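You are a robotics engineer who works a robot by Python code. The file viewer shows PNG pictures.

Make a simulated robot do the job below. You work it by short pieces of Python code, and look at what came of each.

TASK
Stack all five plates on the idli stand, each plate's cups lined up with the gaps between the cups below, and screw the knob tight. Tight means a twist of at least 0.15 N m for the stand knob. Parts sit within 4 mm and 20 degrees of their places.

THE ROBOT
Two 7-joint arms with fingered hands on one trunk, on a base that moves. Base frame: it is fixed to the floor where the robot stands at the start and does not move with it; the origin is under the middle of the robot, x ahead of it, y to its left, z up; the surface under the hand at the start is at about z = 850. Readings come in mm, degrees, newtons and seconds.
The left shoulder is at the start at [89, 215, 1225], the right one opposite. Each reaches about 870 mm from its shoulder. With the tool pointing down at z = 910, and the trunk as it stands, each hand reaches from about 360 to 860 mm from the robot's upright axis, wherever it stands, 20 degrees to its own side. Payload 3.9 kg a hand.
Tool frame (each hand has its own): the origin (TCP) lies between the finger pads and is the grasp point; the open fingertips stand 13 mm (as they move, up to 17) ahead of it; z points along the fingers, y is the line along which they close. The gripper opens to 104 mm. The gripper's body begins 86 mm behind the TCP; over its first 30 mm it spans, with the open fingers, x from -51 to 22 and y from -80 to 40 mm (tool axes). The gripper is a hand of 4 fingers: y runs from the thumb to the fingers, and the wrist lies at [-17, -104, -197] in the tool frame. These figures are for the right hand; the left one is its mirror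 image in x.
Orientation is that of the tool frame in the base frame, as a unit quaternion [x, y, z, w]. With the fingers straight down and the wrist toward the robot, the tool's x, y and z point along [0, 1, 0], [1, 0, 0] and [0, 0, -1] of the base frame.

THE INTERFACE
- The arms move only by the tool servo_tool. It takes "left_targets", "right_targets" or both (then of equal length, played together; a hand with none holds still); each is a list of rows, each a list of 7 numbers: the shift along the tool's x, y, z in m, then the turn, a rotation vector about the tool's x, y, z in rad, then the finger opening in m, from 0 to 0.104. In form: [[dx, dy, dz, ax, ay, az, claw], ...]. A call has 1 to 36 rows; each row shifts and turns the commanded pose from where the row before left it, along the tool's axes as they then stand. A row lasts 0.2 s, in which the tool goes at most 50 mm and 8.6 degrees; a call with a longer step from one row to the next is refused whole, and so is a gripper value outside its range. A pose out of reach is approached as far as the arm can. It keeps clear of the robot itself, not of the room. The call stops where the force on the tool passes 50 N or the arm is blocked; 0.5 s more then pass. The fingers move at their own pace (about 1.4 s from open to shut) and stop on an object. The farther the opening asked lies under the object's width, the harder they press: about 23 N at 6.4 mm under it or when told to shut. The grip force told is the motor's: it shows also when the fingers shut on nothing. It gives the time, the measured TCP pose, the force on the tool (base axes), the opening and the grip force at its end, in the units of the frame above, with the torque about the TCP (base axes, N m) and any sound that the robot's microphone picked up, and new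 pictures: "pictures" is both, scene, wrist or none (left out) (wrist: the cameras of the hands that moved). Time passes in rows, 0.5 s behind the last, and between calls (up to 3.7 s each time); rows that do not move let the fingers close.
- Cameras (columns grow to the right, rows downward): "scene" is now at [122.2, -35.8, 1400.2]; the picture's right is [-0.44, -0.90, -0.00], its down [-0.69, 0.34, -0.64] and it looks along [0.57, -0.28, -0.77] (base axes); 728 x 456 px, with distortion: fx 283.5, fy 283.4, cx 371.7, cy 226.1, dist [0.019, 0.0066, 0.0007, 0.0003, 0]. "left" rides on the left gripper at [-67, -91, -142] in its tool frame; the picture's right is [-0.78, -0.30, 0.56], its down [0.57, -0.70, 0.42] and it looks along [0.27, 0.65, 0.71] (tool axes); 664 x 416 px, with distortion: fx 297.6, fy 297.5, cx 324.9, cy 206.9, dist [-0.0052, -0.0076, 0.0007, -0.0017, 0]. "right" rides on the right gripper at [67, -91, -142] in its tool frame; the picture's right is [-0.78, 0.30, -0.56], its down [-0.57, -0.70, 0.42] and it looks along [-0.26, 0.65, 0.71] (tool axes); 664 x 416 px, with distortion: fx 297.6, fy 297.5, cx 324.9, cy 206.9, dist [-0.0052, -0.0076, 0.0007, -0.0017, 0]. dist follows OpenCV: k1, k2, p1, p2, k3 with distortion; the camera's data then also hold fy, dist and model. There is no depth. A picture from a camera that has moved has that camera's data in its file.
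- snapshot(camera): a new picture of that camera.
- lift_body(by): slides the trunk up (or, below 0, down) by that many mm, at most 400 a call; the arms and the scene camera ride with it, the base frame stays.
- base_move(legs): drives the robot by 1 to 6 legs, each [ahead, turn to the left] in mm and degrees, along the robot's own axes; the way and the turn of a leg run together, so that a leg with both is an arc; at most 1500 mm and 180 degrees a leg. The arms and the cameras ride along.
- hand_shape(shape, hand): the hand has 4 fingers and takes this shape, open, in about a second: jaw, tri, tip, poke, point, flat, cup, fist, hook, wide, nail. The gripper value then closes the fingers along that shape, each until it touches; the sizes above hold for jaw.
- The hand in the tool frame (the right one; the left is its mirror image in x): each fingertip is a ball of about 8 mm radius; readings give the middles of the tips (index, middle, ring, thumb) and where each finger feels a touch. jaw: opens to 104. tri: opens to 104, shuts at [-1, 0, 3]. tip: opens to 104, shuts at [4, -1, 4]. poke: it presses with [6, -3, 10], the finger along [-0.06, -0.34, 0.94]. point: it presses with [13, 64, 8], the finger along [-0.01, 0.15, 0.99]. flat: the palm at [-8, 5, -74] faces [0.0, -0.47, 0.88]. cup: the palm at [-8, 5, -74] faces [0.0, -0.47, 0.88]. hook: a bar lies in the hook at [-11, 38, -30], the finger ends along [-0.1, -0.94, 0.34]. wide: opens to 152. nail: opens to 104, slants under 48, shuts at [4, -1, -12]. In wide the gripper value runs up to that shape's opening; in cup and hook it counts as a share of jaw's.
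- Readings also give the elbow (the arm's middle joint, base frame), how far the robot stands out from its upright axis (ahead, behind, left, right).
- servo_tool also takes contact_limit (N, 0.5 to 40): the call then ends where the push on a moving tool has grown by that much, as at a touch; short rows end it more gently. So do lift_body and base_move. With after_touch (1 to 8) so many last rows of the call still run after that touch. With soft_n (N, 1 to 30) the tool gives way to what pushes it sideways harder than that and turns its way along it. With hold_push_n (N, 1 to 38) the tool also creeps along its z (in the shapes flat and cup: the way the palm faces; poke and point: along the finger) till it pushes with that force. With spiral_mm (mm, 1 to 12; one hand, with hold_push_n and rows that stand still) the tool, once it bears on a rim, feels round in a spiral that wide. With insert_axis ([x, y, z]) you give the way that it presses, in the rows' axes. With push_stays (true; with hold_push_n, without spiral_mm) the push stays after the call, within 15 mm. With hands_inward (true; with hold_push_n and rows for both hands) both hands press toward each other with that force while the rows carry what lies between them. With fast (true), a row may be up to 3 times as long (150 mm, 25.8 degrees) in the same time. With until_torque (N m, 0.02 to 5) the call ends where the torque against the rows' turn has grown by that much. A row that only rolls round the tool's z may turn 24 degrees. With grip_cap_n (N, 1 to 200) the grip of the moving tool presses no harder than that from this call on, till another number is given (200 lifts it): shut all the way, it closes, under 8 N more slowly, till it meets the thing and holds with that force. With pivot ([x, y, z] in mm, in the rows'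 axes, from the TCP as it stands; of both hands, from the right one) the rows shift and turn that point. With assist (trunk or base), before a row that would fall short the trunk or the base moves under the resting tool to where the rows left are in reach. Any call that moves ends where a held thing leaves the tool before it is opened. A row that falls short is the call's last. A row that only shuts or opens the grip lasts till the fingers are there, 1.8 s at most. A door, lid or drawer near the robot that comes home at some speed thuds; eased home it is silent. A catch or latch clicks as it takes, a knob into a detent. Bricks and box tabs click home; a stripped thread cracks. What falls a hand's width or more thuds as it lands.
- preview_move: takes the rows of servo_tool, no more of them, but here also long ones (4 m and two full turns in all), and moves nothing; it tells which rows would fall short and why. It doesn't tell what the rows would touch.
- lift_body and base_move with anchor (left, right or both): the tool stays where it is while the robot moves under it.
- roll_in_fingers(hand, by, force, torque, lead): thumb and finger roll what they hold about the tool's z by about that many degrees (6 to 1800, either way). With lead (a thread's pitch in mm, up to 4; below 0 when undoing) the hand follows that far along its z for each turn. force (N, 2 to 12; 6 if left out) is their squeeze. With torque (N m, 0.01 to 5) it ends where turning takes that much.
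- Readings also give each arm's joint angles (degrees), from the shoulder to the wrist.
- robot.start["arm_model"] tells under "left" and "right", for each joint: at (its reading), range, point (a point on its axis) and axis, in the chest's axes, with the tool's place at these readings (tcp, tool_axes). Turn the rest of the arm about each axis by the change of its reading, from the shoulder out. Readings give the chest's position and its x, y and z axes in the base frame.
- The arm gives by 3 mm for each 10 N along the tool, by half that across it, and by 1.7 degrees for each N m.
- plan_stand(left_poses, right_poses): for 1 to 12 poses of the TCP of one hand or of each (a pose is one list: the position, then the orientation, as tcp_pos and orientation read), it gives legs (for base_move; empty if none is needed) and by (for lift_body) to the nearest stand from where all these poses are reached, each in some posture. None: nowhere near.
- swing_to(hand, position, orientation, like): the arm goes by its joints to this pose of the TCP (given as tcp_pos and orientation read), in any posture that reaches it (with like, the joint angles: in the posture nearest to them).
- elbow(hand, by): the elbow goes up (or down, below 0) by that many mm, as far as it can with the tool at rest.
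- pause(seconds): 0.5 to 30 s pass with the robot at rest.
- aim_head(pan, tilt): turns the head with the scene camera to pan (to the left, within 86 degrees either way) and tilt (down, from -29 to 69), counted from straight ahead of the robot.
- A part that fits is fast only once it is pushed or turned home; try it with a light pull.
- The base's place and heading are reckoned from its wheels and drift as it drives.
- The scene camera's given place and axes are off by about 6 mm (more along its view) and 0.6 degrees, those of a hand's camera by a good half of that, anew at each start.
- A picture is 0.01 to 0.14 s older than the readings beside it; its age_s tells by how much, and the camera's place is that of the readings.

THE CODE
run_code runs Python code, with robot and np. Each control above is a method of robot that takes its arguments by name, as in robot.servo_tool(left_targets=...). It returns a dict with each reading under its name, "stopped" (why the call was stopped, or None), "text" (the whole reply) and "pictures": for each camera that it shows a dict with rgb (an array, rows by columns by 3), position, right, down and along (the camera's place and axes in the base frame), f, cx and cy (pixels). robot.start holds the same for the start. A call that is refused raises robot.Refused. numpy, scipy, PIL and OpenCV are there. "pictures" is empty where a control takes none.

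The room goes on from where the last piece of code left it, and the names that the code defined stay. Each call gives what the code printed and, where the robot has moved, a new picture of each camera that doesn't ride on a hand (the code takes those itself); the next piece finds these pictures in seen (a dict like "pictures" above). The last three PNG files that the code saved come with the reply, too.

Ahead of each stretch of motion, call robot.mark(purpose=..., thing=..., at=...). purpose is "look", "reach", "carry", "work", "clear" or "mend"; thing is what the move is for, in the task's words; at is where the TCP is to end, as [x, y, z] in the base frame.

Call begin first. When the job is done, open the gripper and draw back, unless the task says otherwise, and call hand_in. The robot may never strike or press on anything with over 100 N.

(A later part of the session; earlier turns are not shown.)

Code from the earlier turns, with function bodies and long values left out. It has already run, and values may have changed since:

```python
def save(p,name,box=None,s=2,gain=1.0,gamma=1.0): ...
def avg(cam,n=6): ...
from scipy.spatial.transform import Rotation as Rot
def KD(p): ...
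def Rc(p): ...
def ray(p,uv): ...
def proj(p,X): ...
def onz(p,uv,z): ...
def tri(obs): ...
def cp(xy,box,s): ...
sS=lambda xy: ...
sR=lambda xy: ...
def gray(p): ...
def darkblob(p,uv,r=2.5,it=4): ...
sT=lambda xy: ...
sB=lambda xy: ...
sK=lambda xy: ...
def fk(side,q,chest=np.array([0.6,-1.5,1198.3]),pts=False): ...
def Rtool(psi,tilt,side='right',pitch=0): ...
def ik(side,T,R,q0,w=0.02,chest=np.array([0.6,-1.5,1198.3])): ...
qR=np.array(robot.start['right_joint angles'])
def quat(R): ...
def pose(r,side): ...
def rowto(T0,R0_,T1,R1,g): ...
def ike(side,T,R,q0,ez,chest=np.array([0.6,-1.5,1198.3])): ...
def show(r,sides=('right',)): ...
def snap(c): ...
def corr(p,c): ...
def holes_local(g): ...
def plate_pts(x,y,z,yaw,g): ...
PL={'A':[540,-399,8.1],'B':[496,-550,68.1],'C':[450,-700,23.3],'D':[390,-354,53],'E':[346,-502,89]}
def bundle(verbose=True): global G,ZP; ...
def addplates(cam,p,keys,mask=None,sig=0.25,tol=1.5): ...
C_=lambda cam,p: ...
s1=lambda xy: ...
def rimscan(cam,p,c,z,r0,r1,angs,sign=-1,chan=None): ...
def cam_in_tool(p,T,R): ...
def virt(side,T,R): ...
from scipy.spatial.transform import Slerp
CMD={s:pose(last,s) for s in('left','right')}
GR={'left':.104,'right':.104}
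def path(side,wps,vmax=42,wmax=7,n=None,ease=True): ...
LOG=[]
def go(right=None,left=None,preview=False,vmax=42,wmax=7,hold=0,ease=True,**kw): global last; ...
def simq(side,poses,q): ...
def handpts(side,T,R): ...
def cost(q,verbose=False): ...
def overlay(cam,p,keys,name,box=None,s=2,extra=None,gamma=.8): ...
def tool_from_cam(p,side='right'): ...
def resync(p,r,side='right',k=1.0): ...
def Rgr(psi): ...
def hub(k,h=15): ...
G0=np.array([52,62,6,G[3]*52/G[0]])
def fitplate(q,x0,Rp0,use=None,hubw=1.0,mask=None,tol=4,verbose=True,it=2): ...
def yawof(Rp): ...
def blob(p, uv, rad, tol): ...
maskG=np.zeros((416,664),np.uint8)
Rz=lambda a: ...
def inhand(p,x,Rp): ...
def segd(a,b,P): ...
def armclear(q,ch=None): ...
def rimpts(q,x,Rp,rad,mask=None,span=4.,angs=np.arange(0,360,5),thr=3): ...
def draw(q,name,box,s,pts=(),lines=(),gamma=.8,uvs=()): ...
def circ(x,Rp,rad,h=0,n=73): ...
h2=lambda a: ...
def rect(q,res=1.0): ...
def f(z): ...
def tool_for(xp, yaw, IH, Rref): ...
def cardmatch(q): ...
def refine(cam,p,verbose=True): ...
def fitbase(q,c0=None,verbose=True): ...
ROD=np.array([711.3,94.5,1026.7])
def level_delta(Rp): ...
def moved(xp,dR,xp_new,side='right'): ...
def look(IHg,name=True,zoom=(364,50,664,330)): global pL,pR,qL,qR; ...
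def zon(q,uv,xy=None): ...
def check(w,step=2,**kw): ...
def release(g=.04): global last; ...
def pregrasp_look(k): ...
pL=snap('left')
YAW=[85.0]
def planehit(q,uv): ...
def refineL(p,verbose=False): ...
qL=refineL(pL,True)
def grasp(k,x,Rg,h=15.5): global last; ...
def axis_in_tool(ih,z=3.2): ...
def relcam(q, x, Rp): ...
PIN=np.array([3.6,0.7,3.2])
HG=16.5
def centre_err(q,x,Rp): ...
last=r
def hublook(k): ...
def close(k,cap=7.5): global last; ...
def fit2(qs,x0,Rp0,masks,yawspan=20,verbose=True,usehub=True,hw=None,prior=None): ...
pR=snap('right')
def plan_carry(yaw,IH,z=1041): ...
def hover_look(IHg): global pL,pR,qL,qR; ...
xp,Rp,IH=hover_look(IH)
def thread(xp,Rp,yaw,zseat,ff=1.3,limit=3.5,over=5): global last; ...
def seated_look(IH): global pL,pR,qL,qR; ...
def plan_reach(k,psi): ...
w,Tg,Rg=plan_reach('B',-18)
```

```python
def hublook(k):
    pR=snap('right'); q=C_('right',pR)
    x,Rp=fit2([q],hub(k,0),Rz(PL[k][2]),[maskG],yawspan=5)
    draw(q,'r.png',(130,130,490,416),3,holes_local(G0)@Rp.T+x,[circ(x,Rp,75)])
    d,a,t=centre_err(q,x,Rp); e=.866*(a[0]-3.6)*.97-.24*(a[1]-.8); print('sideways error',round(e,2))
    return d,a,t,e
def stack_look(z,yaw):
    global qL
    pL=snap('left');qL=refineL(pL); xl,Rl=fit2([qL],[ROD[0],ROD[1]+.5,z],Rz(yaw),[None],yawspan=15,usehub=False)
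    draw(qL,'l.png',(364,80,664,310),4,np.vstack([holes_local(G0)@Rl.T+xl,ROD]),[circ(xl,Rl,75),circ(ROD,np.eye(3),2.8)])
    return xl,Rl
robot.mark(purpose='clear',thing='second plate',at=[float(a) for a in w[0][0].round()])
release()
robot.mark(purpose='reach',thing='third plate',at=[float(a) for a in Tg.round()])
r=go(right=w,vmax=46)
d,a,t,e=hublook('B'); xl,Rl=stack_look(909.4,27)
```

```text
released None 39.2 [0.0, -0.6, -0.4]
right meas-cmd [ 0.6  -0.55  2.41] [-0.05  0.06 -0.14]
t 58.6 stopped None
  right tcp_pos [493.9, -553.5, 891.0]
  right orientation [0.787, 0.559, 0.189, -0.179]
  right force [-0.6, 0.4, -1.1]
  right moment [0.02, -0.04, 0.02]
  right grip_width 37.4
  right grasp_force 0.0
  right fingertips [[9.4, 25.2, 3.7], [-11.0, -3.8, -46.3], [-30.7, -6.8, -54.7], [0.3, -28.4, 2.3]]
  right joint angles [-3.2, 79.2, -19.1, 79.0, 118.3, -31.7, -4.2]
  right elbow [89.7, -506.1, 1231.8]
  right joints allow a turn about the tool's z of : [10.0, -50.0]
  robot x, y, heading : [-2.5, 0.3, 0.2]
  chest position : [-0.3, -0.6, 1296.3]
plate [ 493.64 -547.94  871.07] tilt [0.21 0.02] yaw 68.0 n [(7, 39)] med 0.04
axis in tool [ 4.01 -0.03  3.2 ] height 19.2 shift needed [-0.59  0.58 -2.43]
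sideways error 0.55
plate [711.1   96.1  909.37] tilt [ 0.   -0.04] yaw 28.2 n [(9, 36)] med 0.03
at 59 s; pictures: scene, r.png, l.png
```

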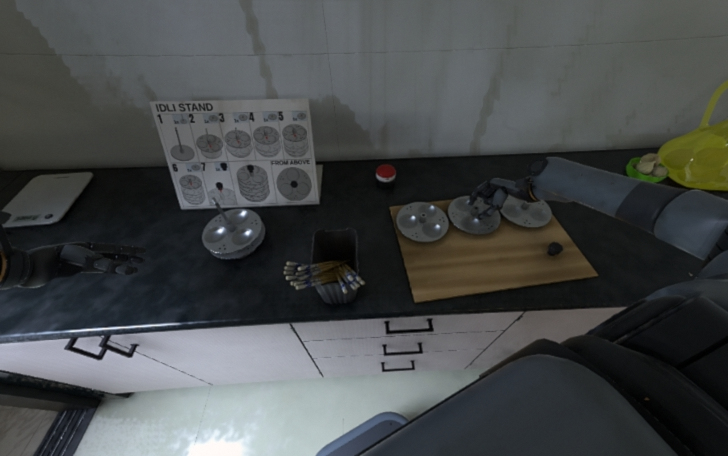

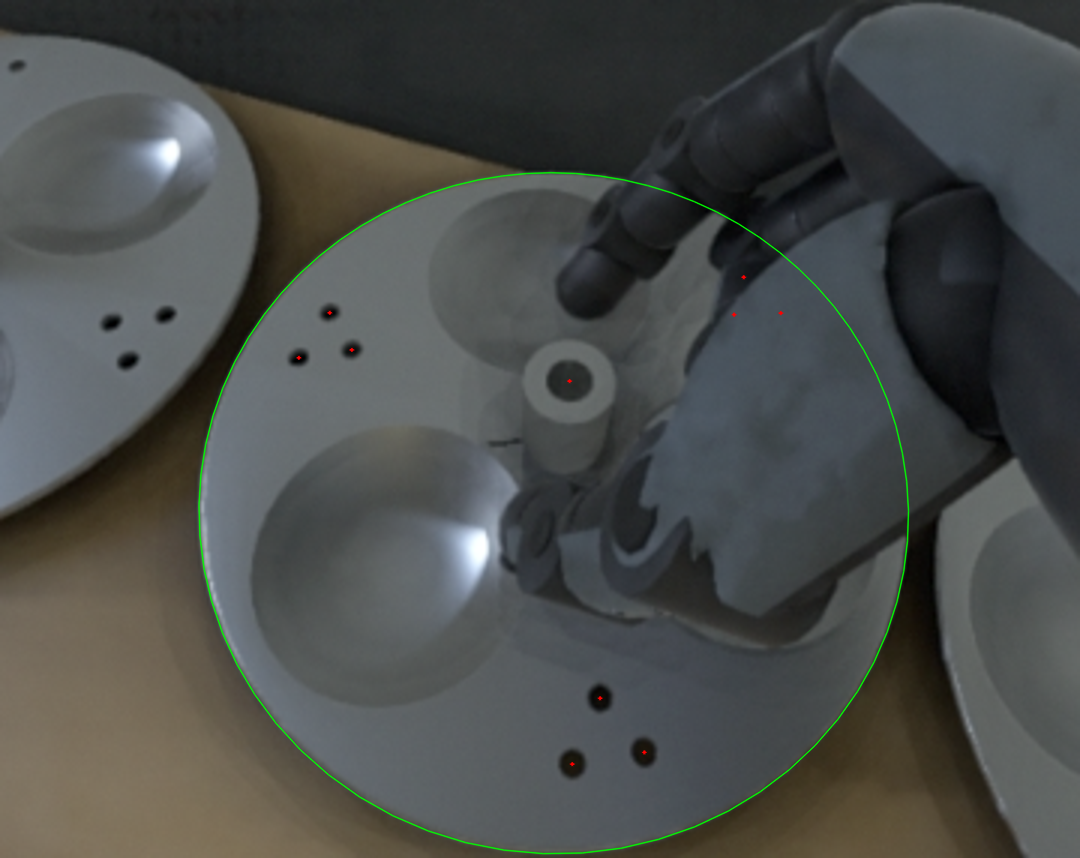

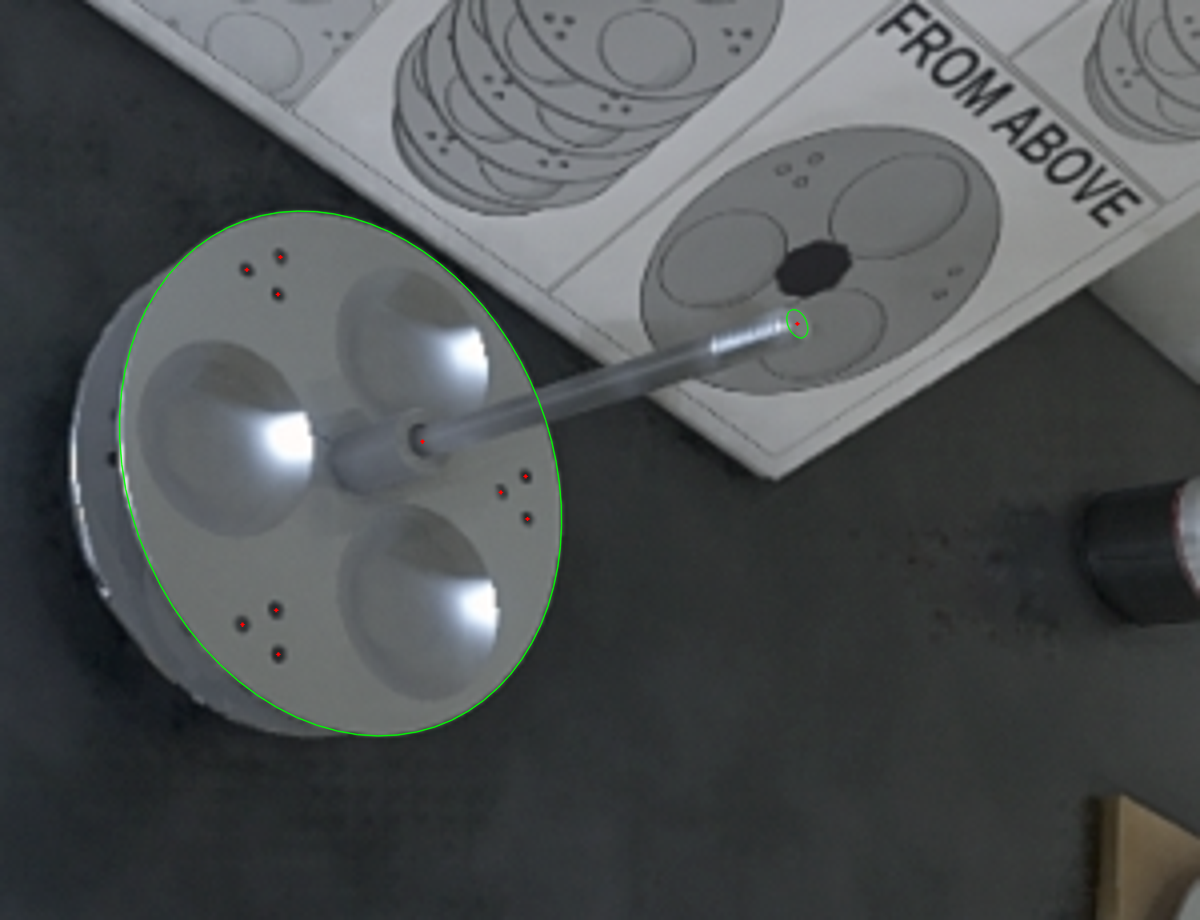

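```python
YAW[1]=28.2
def nudge(d,g=.038):
    global last
    T,R=CMD['right']; r=robot.servo_tool(right_targets=[[float(a) for a in rowto(T,R,T+d,R,g)]],pictures='none'); last=r; CMD['right']=(T+d,R)
def close(k,cap=7.5):
    global last
    r=robot.servo_tool(right_targets=[[0,0,0,0,0,0,0.]],grip_cap_n=cap,pictures='none'); last=r; GR['right']=0.; show(r)
    pR=snap('right'); q=C_('right',pR); x,Rp=fit2([q],hub(k,0),Rz(PL[k][2]+4),[maskG]); ih=relcam(q,x,Rp); print('axis in tool',axis_in_tool(ih))
    draw(q,'r.png',(130,130,490,416),3,holes_local(G0)@Rp.T+x,[circ(x,Rp,75)]); resync(pR,r)
    return ih
nudge(d+[0,0,-.3]); d,a,t,e=hublook('B')
if abs(e)<.7 and 14.5<t<18.3:
    IH=close('B')
    w=plan_carry(86-5,IH); check(w,step=3)
```

```text
plate [ 493.34 -548.55  870.94] tilt [0.09 0.15] yaw 68.0 n [(7, 41)] med 0.04
axis in tool [2.34 1.   3.2 ] height 15.1 shift needed [-0.09 -1.1   0.76]
sideways error -1.11
at 59 s; pictures: scene, r.png
```

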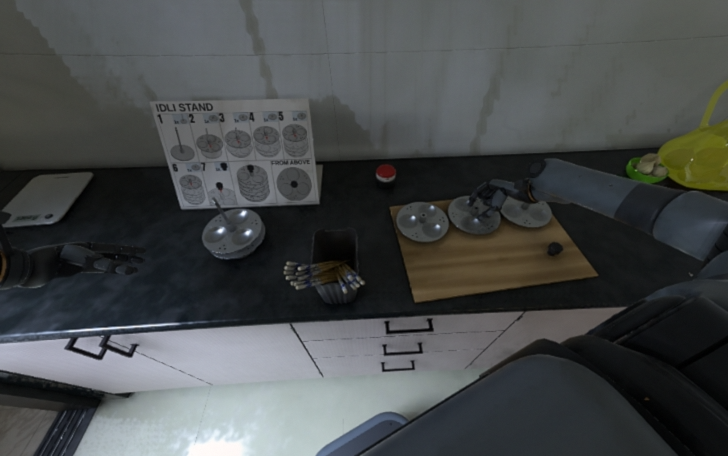

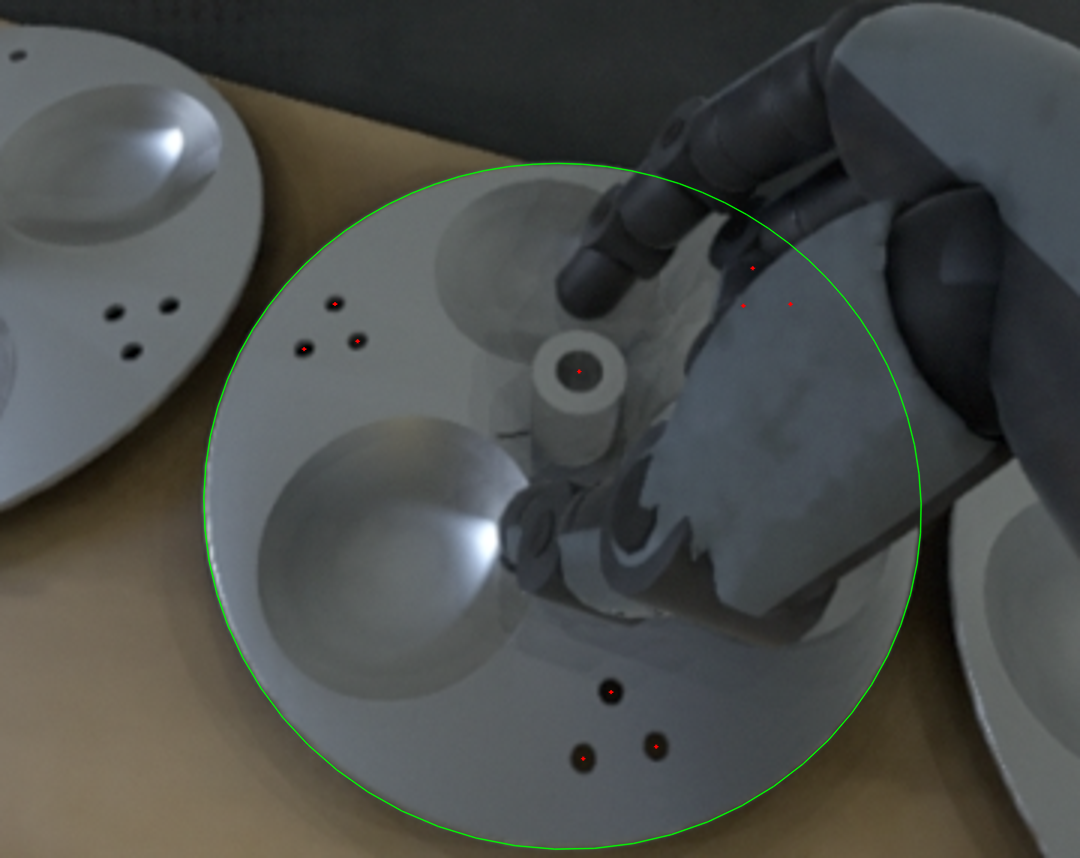

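```python
d,a,t,e=hublook('B')
if abs(e)>.7:
    nudge(np.array([d[0],d[1],0])*.75); d,a,t,e=hublook('B')
if abs(e)<.75 and 14<t<18.3:
    IH=close('B')
    w=plan_carry(86-5,IH); check(w,step=3)
```

```text
plate [ 493.34 -548.55  870.96] tilt [0.1  0.16] yaw 68.0 n [(7, 41)] med 0.04
axis in tool [2.34 1.   3.2 ] height 15.1 shift needed [-0.1  -1.11  0.78]
sideways error -1.11
plate [ 494.5  -547.96  870.47] tilt [0.15 0.16] yaw 68.1 n [(7, 40)] med 0.04
axis in tool [3.38 0.74 3.2 ] height 16.5 shift needed [-0.04 -0.17 -0.16]
sideways error -0.17
t 61.4 stopped None
  right tcp_pos [493.7, -553.4, 888.9]
  right orientation [0.788, 0.558, 0.188, -0.178]
  right force [0.2, 1.3, -0.2]
  right moment [-0.02, -0.01, -0.01]
  right grip_width 10.9
  right grasp_force 7.7
  right fingertips [[8.5, 10.4, 3.9], [-10.9, -4.3, -52.6], [-30.7, -5.3, -59.7], [-0.9, -16.9, 2.8]]
  right joint angles [-3.2, 79.1, -19.2, 79.1, 118.0, -31.4, -4.0]
  right elbow [87.3, -506.1, 1230.6]
  left_mean force : [0.18, -0.04, 0.0]
  right_mean force : [0.09, 0.21, -0.02]
  right_touch : [[7.1, 5.2, 4.3], None, None, [0.1, -10.6, 2.3]]
  right joints allow a turn about the tool's z of : [10.0, -40.0]
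  robot x, y, heading : [-2.5, 0.3, 0.2]
  chest position : [-0.2, -0.4, 1296.2]
plate [ 491.48 -547.7   870.35] tilt [0.2  0.12] yaw 74.6 n [(7, 39)] med 0.04
axis in tool (array([ 2.64, -1.95,  3.2 ]), np.float64(16.31608487809106))
resync [0.35 0.5  2.59] [-0.21  0.15 -0.24]  cam-read [-1.44  1.4  -0.91]
heading -11.8
21 every row is in reach
right fingertips at the last pose, as now bent (base frame): [[720.0, 98.0, 1061.0], [700.0, 56.0, 1101.0], [694.0, 37.0, 1099.0], [692.0, 95.0, 1059.0]]
[ 493. -553.  904.] [ -4.  81. -18.  81. 119. -31.  -3.] 0.0 [  86. -509. 1243.] 405
[ 520. -510.  981.] [ -4.  94. -19.  94. 117. -28.  13.] 0.0 [  91. -514. 1306.] 405
[ 571. -396. 1032.] [ 10.  93. -27. 109.  85. -30.  50.] 0.0 [ 114. -512. 1303.] 396
[ 593. -284. 1066.] [ 21.  82. -31. 117.  64. -43.  70.] 0.0 [ 150. -503. 1262.] 332
[ 614. -166. 1084.] [ 35.  66. -40. 118.  50. -57.  82.] 0.0 [ 219. -465. 1215.] 279
[ 653.  -52. 1084.] [ 49.  47. -50. 106.  41. -64.  87.] 0.0 [ 295. -387. 1189.] 235
[ 700.   57. 1081.] [ 61.  28. -56.  84.  38. -62.  89.] 0.0 [ 349. -287. 1197.] 204
[ 713.   90. 1061.] [ 63.  21. -59.  75.  37. -59.  89.] 0.0 [ 355. -251. 1196.] 187
at 61 s; pictures: scene, r.png
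```

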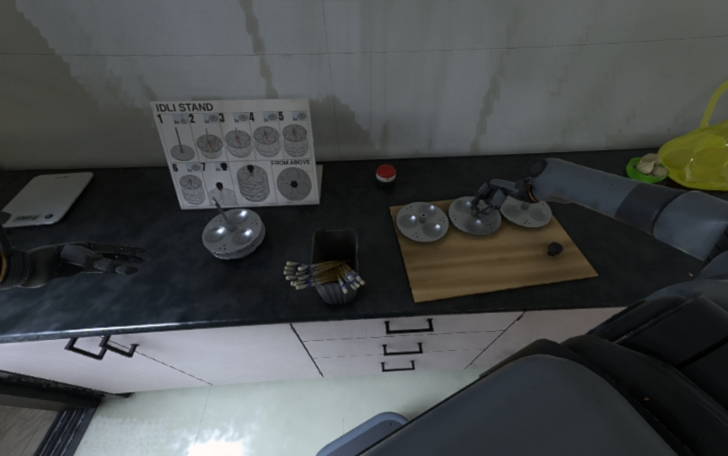

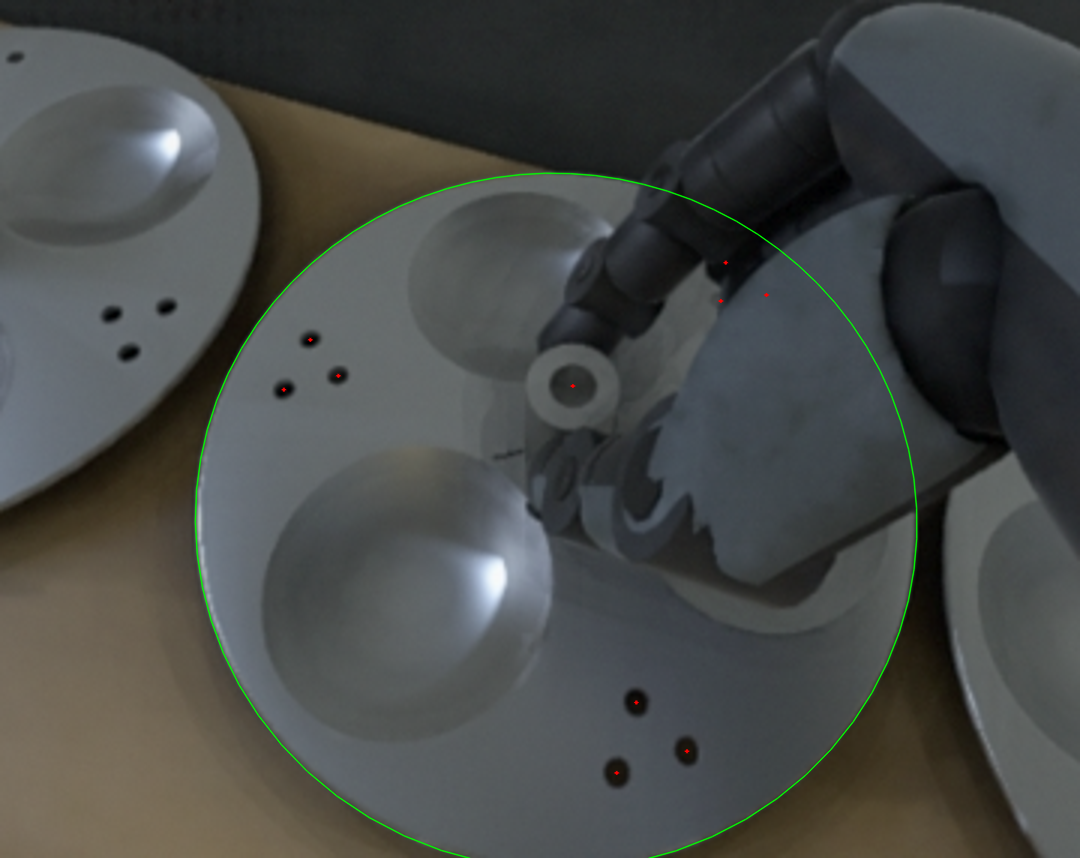

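```python
robot.mark(purpose='carry',thing='third plate',at=[float(a) for a in (w[-1][0]-[0,0,107]).round()])
r=go(right=w)
xp,Rp,IH=hover_look(IH); print(xp-ROD)
```

```text
right meas-cmd [-5.1   1.42  0.56] [ 0.28 -0.06  0.06]
t 66.3 stopped None
  right tcp_pos [707.4, 91.7, 1061.2]
  right orientation [0.754, 0.602, 0.181, -0.19]
  right force [0.3, -0.5, -1.3]
  right moment [0.0, 0.01, -0.01]
  right grip_width 10.6
  right grasp_force 7.7
  right fingertips [[8.5, 10.4, 3.9], [-10.4, -3.0, -57.4], [-30.0, -4.1, -63.9], [-0.3, -17.3, 3.8]]
  right joint angles [63.2, 22.2, -59.0, 76.7, 36.7, -59.4, 90.1]
  right elbow [352.0, -254.1, 1194.9]
  right_touch : [[7.0, 5.2, 3.8], None, None, [0.9, -11.0, 2.5]]
  right joints allow a turn about the tool's z of : [60.0, -50.0]
  robot x, y, heading : [-2.5, 0.3, 0.2]
  chest position : [-0.1, -0.4, 1296.1]
right card pts 12 corr [ 0.27  0.44 -0.67 -0.04  0.09 -0.01] rms px 0.28
left pts 13 [ 0.2   0.02 -0.12 -0.   -0.02  0.01] 0.11
plate [ 706.59   96.5  1045.12] tilt [ 0.   -0.02] yaw 82.5 n [(5, 38)] med 0.05
axis in tool (array([ 3.03, -1.28,  3.2 ]), np.float64(16.706818713495334))
plate [ 706.6    96.66 1044.21] tilt [-0.56 -0.39] yaw 82.3 n [(6, 38), (9, 33)] med 0.1
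plate [ 705.95   97.97 1044.73] tilt [-0.7  -0.45] yaw 82.3 n [(9, 33)] med 0.05
[-4.7   2.08 17.96]
at 66 s; pictures: scene, r.png, l.png
```

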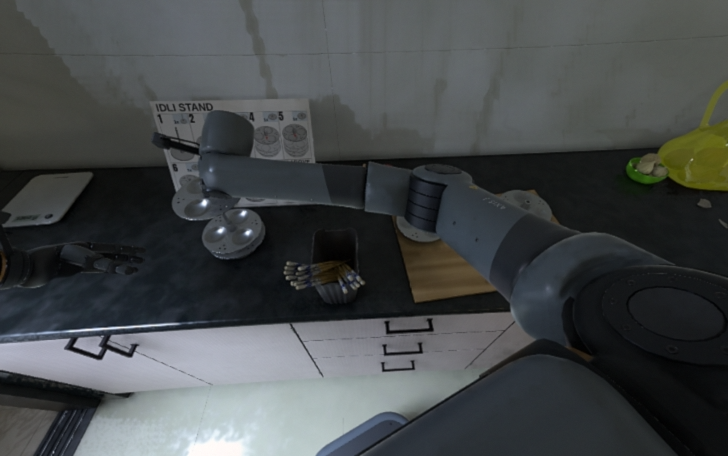

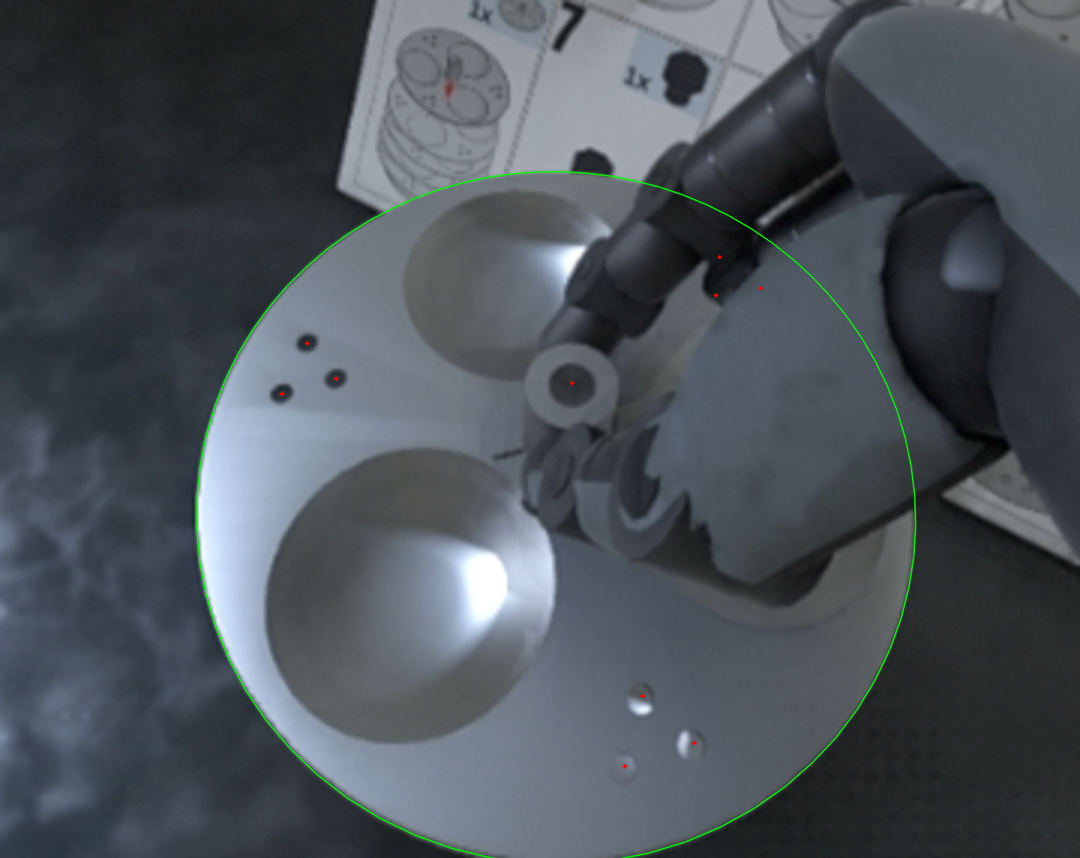

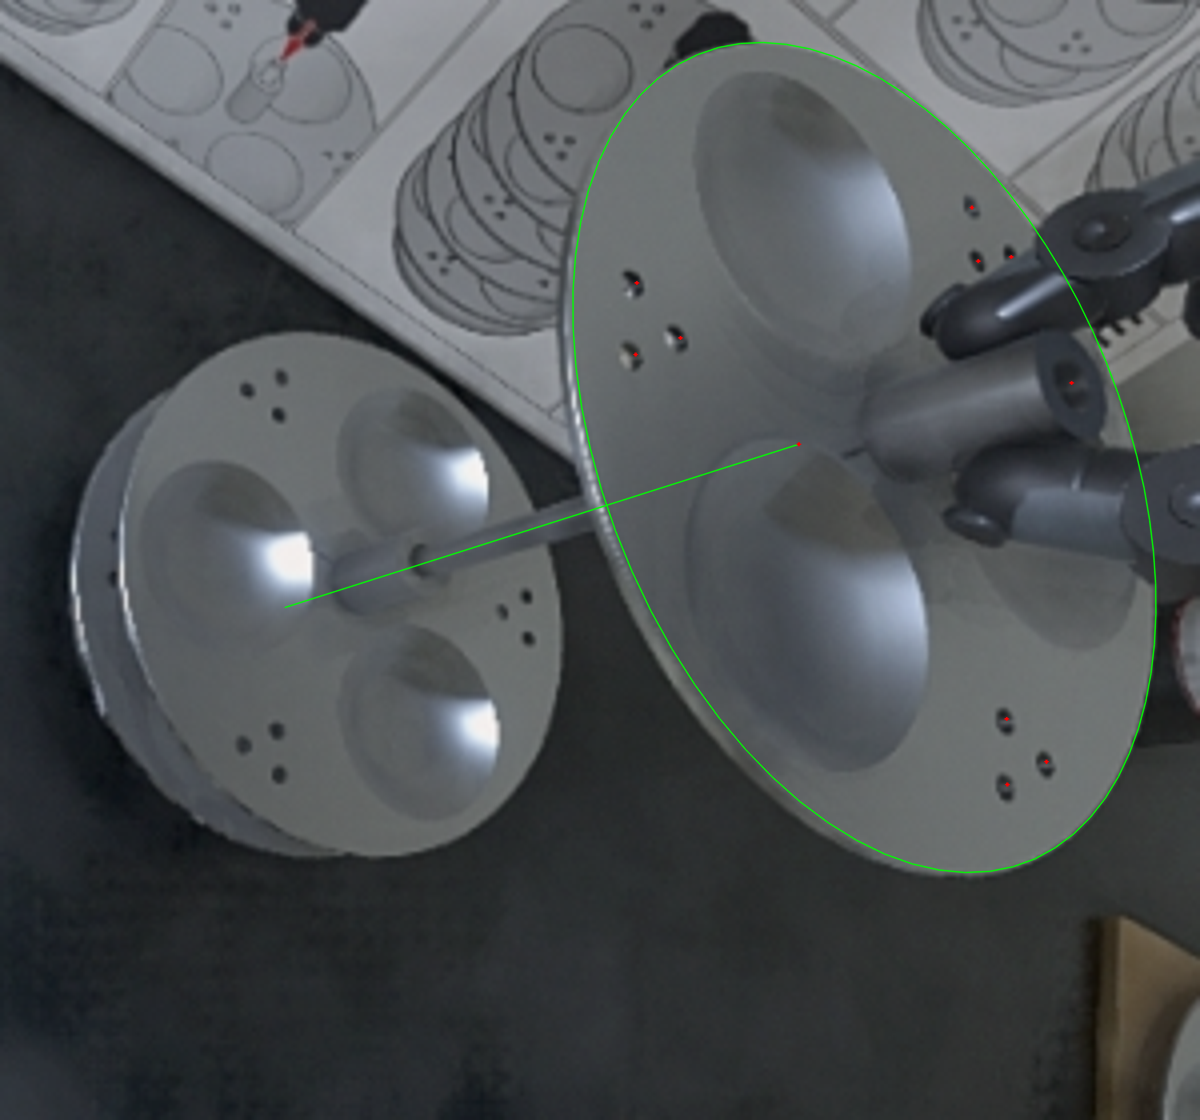

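```python
r=thread(xp+[-.2,.6,0],Rp,85.5,936.3)
out=seated_look(IH)
```

```text
rows 14 yaw fix 3.1
meas-end [-4.74  1.11  5.73]
t 71.7 stopped stopped in row 14 (right hand): the force on the tool changed by as much as was asked; the commanded pose now lies on the row's line, as far along as the tool got
  right tcp_pos [713.1, 89.9, 953.0]
  right orientation [0.738, 0.623, 0.173, -0.195]
  right force [-1.2, 0.4, 0.6]
  right moment [0.01, -0.01, 0.0]
  right grip_width 10.2
  right grasp_force 7.3
  right fingertips [[8.5, 10.4, 3.9], [-10.4, -3.0, -57.4], [-30.0, -4.1, -63.9], [-2.2, -17.9, 3.3]]
  right joint angles [58.0, 16.4, -63.8, 62.7, 34.5, -44.8, 85.3]
  right elbow [340.9, -233.2, 1160.9]
  right_touch : [[6.5, 4.7, 3.9], None, None, [0.3, -11.5, 2.8]]
  right joints allow a turn about the tool's z of : [50.0, -30.0]
  robot x, y, heading : [-2.5, 0.3, 0.2]
  chest position : [-0.7, 0.0, 1296.4]
  stopped in row 14 (right hand) : the force on the tool changed by as much as was asked; the commanded pose now lies on the row's line, as far along as the tool got
plate [710.34  92.23 934.65] tilt [ 0.11 -0.06] yaw 90.6 n [(6, 34)] med 0.04
plate [711.47  94.93 936.46] tilt [-0.31  0.01] yaw 90.6 n [(9, 32)] med 0.11
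at 72 s; pictures: scene, r.png, l.png
```

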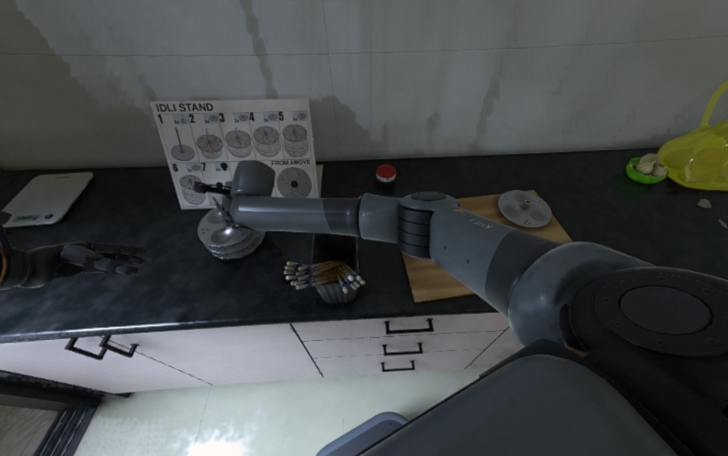

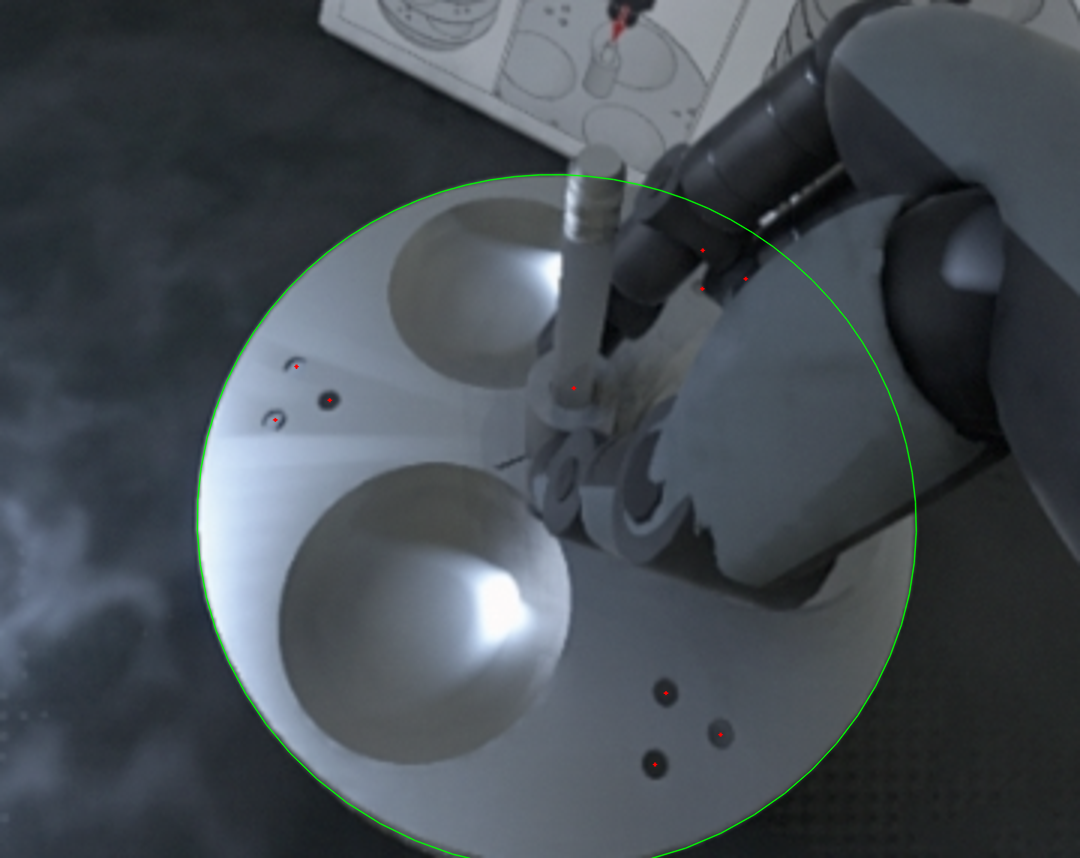

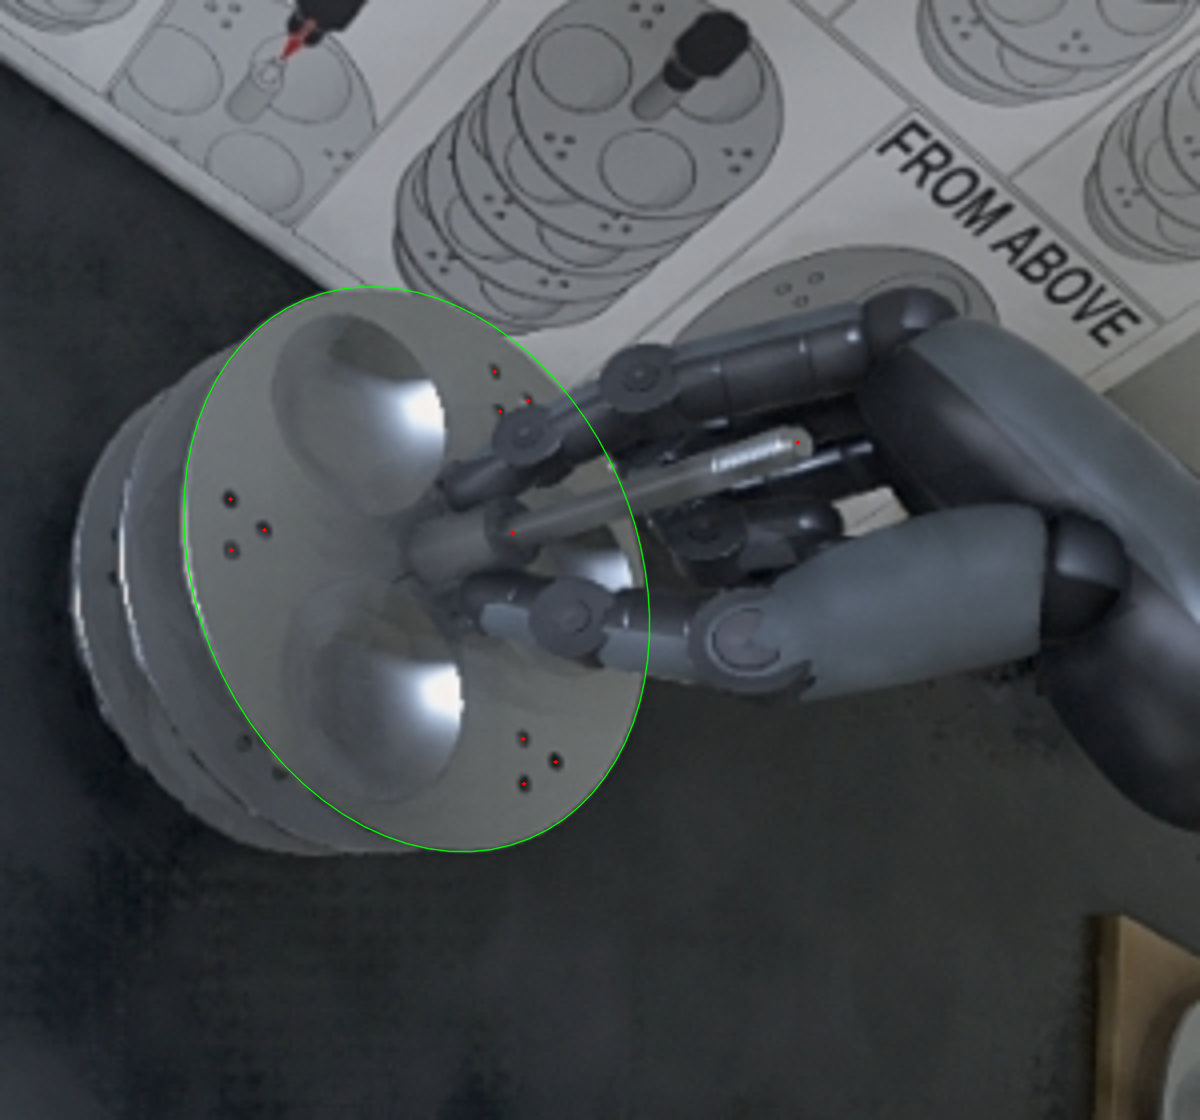

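```python
YAW.append(90.6); GR['right']=.04
def plan_reach(k,psi,bias=(0,0,0)):
    T,R=CMD['right']; Rg=Rgr(psi); Tg=hub(k,HG)-Rg@PIN+bias
    S=Slerp([0,1],Rot.from_matrix(np.array([R,Rg])))
    side=-R[:,0].copy(); side[2]=0; side/=np.linalg.norm(side)
    w=[(T+33*side+[0,0,30],R,.04),(np.array([660,-80,max(1035,T[2]+50)]),S(.12).as_matrix(),.04)]
    mid=.35*w[1][0]+.65*Tg; mid[2]=1015; mid[0]+=15
    w+=[(mid,S(.7).as_matrix(),.04),(Tg+[2,4,45],Rg,.04),(Tg,Rg,.038)]
    return w,Tg,Rg
w,Tg,Rg=plan_reach('A',-19,(-1,0.3,-.8))
pv=robot.preview_move(right_targets=path('right',w,46)[0]); print(pv['text'])
if 'every row' in pv['text']:
    robot.mark(purpose='clear',thing='third plate',at=[float(a) for a in w[0][0].round()])
    release()
    robot.mark(purpose='reach',thing='fourth plate',at=[float(a) for a in Tg.round()])
    r=go(right=w,vmax=46)
    d,a,t,e=hublook('A'); xl,Rl=stack_look(936.4,90)
```

```text
every row is in reach
right fingertips at the last pose, as now bent (base frame): [[551.0, -397.0, 889.0], [526.0, -438.0, 934.0], [518.0, -456.0, 930.0], [522.0, -396.0, 887.0]]
released None 37.8 [-0.2, 1.1, -0.4]
right meas-cmd [ 3.94 -0.17  1.41] [-0.01 -0.23  0.35]
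t 77.0 stopped None
  right tcp_pos [540.5, -401.3, 888.7]
  right orientation [0.789, 0.556, 0.192, -0.177]
  right force [0.4, -0.2, 0.4]
  right moment [-0.03, -0.02, 0.03]
  right grip_width 36.5
  right grasp_force 0.0
  right fingertips [[9.2, 25.8, 5.5], [-11.5, -2.9, -46.2], [-30.1, -6.4, -54.2], [0.2, -27.9, 3.1]]
  right joint angles [8.6, 81.5, -44.5, 100.4, 58.8, -14.0, 64.1]
  right elbow [117.4, -502.6, 1239.3]
  right joints allow a turn about the tool's z of : [160.0, 0.0]
  robot x, y, heading : [-2.5, 0.3, 0.2]
  chest position : [0.1, 0.0, 1297.4]
plate [ 539.19 -401.6   870.03] tilt [-4.01 -7.32] yaw 2.1 n [(1, 7)] med 0.03
axis in tool [-5.14 -0.88  3.2 ] height 13.3 shift needed [-3.35 -4.86 -0.91]
sideways error -6.94
plate [711.53  95.14 936.52] tilt [-0.21 -0.02] yaw 89.8 n [(9, 36)] med 0.07
at 77 s; pictures: scene, r.png, l.png
```

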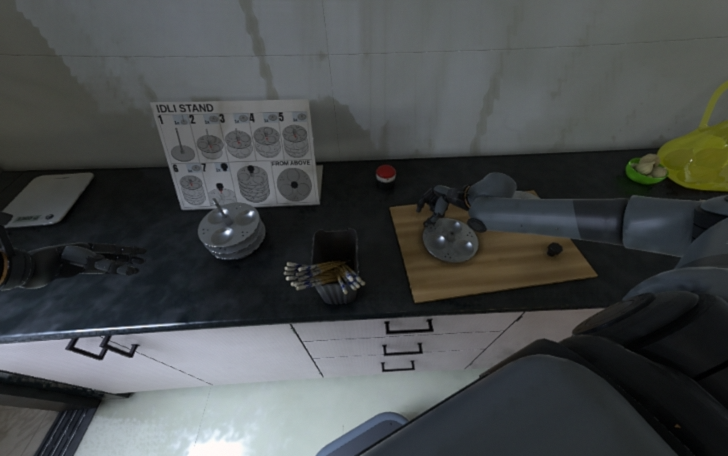

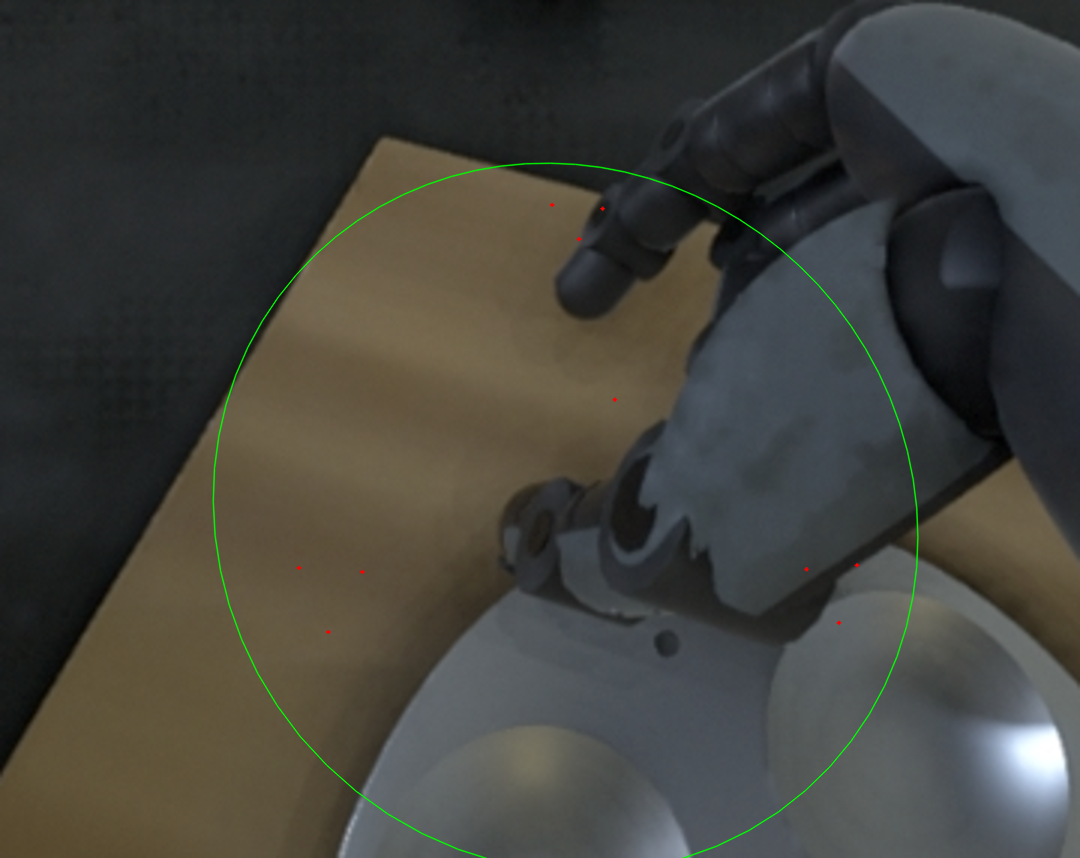

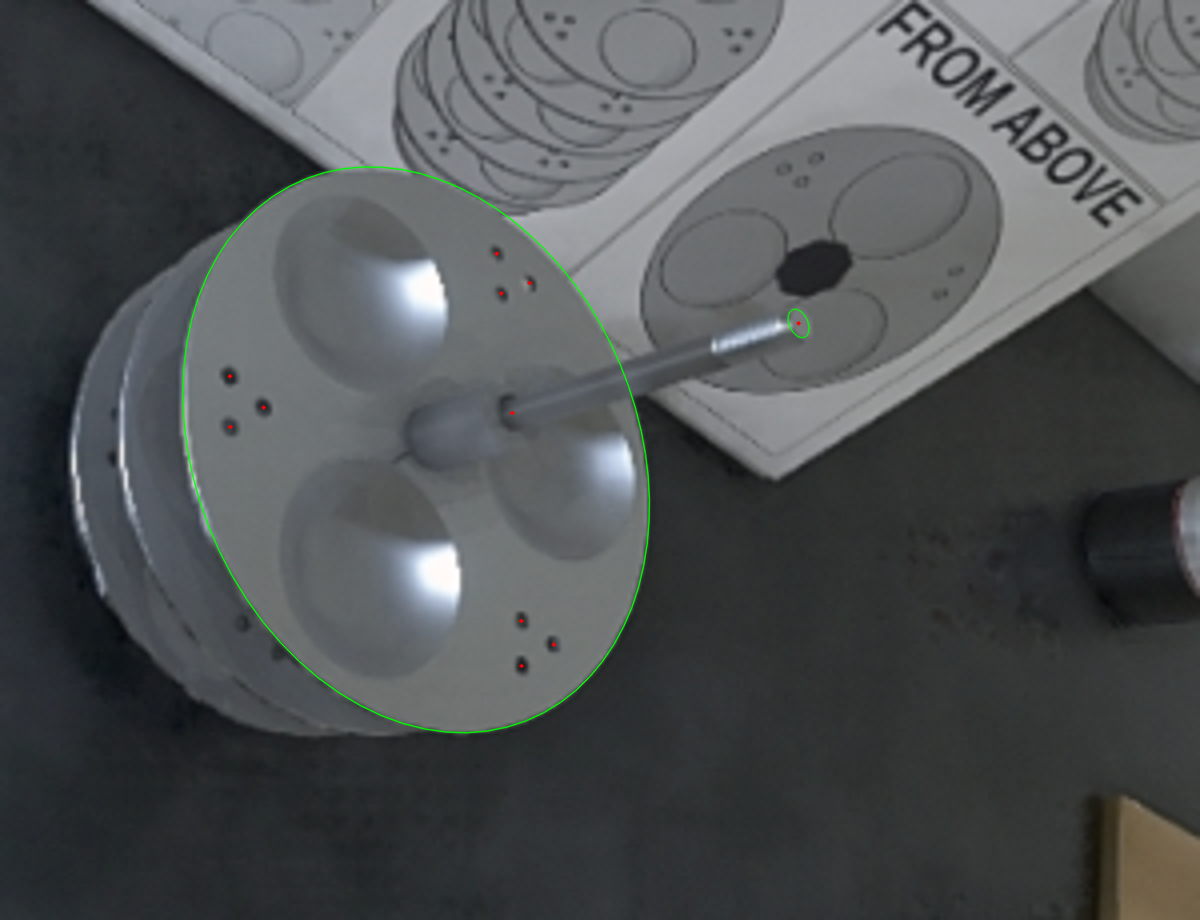

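```python
print(LOG[-1]['text'])
pR=snap('right'); pS=snap('scene'); save(pR,'r.png',s=2,gamma=.8); save(pS,'a.png',(370,160,620,310),5,gamma=.7)
print([ (np.round(a[0]),a[2]) for a in w])
```

```text
time: 77.0
left_tcp_pos: [623.2, 271.0, 996.6]
left_orientation: [0.458, 0.759, -0.446, 0.124]
left_force: [0.2, 0.5, 0.0]
left_moment: [0.01, -0.02, 0.0]
left_grip_width: 103.8
left_grasp_force: 0.0
left_shape: jaw
left_fingertips: [[-11.1, 59.4, 3.1], [10.6, 59.5, 4.7], [35.1, 59.5, -0.4], [-0.7, -59.6, 1.6]]
left_joint angles: [56.8, 71.2, -81.3, 66.0, -39.6, 47.7, -159.8]
left_elbow: [251.8, 457.3, 1274.8]
right_tcp_pos: [540.5, -401.3, 888.7]
right_orientation: [0.789, 0.556, 0.192, -0.177]
right_force: [0.4, -0.2, 0.4]
right_moment: [-0.03, -0.02, 0.03]
right_grip_width: 36.5
right_grasp_force: 0.0
right_shape: tip
right_fingertips: [[9.2, 25.8, 5.5], [-11.5, -2.9, -46.2], [-30.1, -6.4, -54.2], [0.2, -27.9, 3.1]]
right_joint angles: [8.6, 81.5, -44.5, 100.4, 58.8, -14.0, 64.1]
right_elbow: [117.4, -502.6, 1239.3]
right joints allow a turn about the tool's z of: [160.0, 0.0]
trunk travel left (down, up): [-749.0, 191.0]
robot x, y, heading: [-2.5, 0.3, 0.2]
stands out: [694.0, 235.0, 532.0, 568.0]
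chest position: [0.1, 0.0, 1297.4]
chest axes: [[1.0, 0.0001, -0.0002], [-0.0001, 1.0, 0.0001], [0.0002, -0.0001, 1.0]]
head pan, tilt: [-26.3, 50.5]
[(array([707.,  57., 983.]), 0.04), (array([ 660,  -80, 1035]), 0.04), (array([ 595., -289., 1015.]), 0.04), (array([ 539., -397.,  932.]), 0.04), (array([ 537., -401.,  887.]), 0.038)]
at 77 s; pictures: r.png, a.png
```

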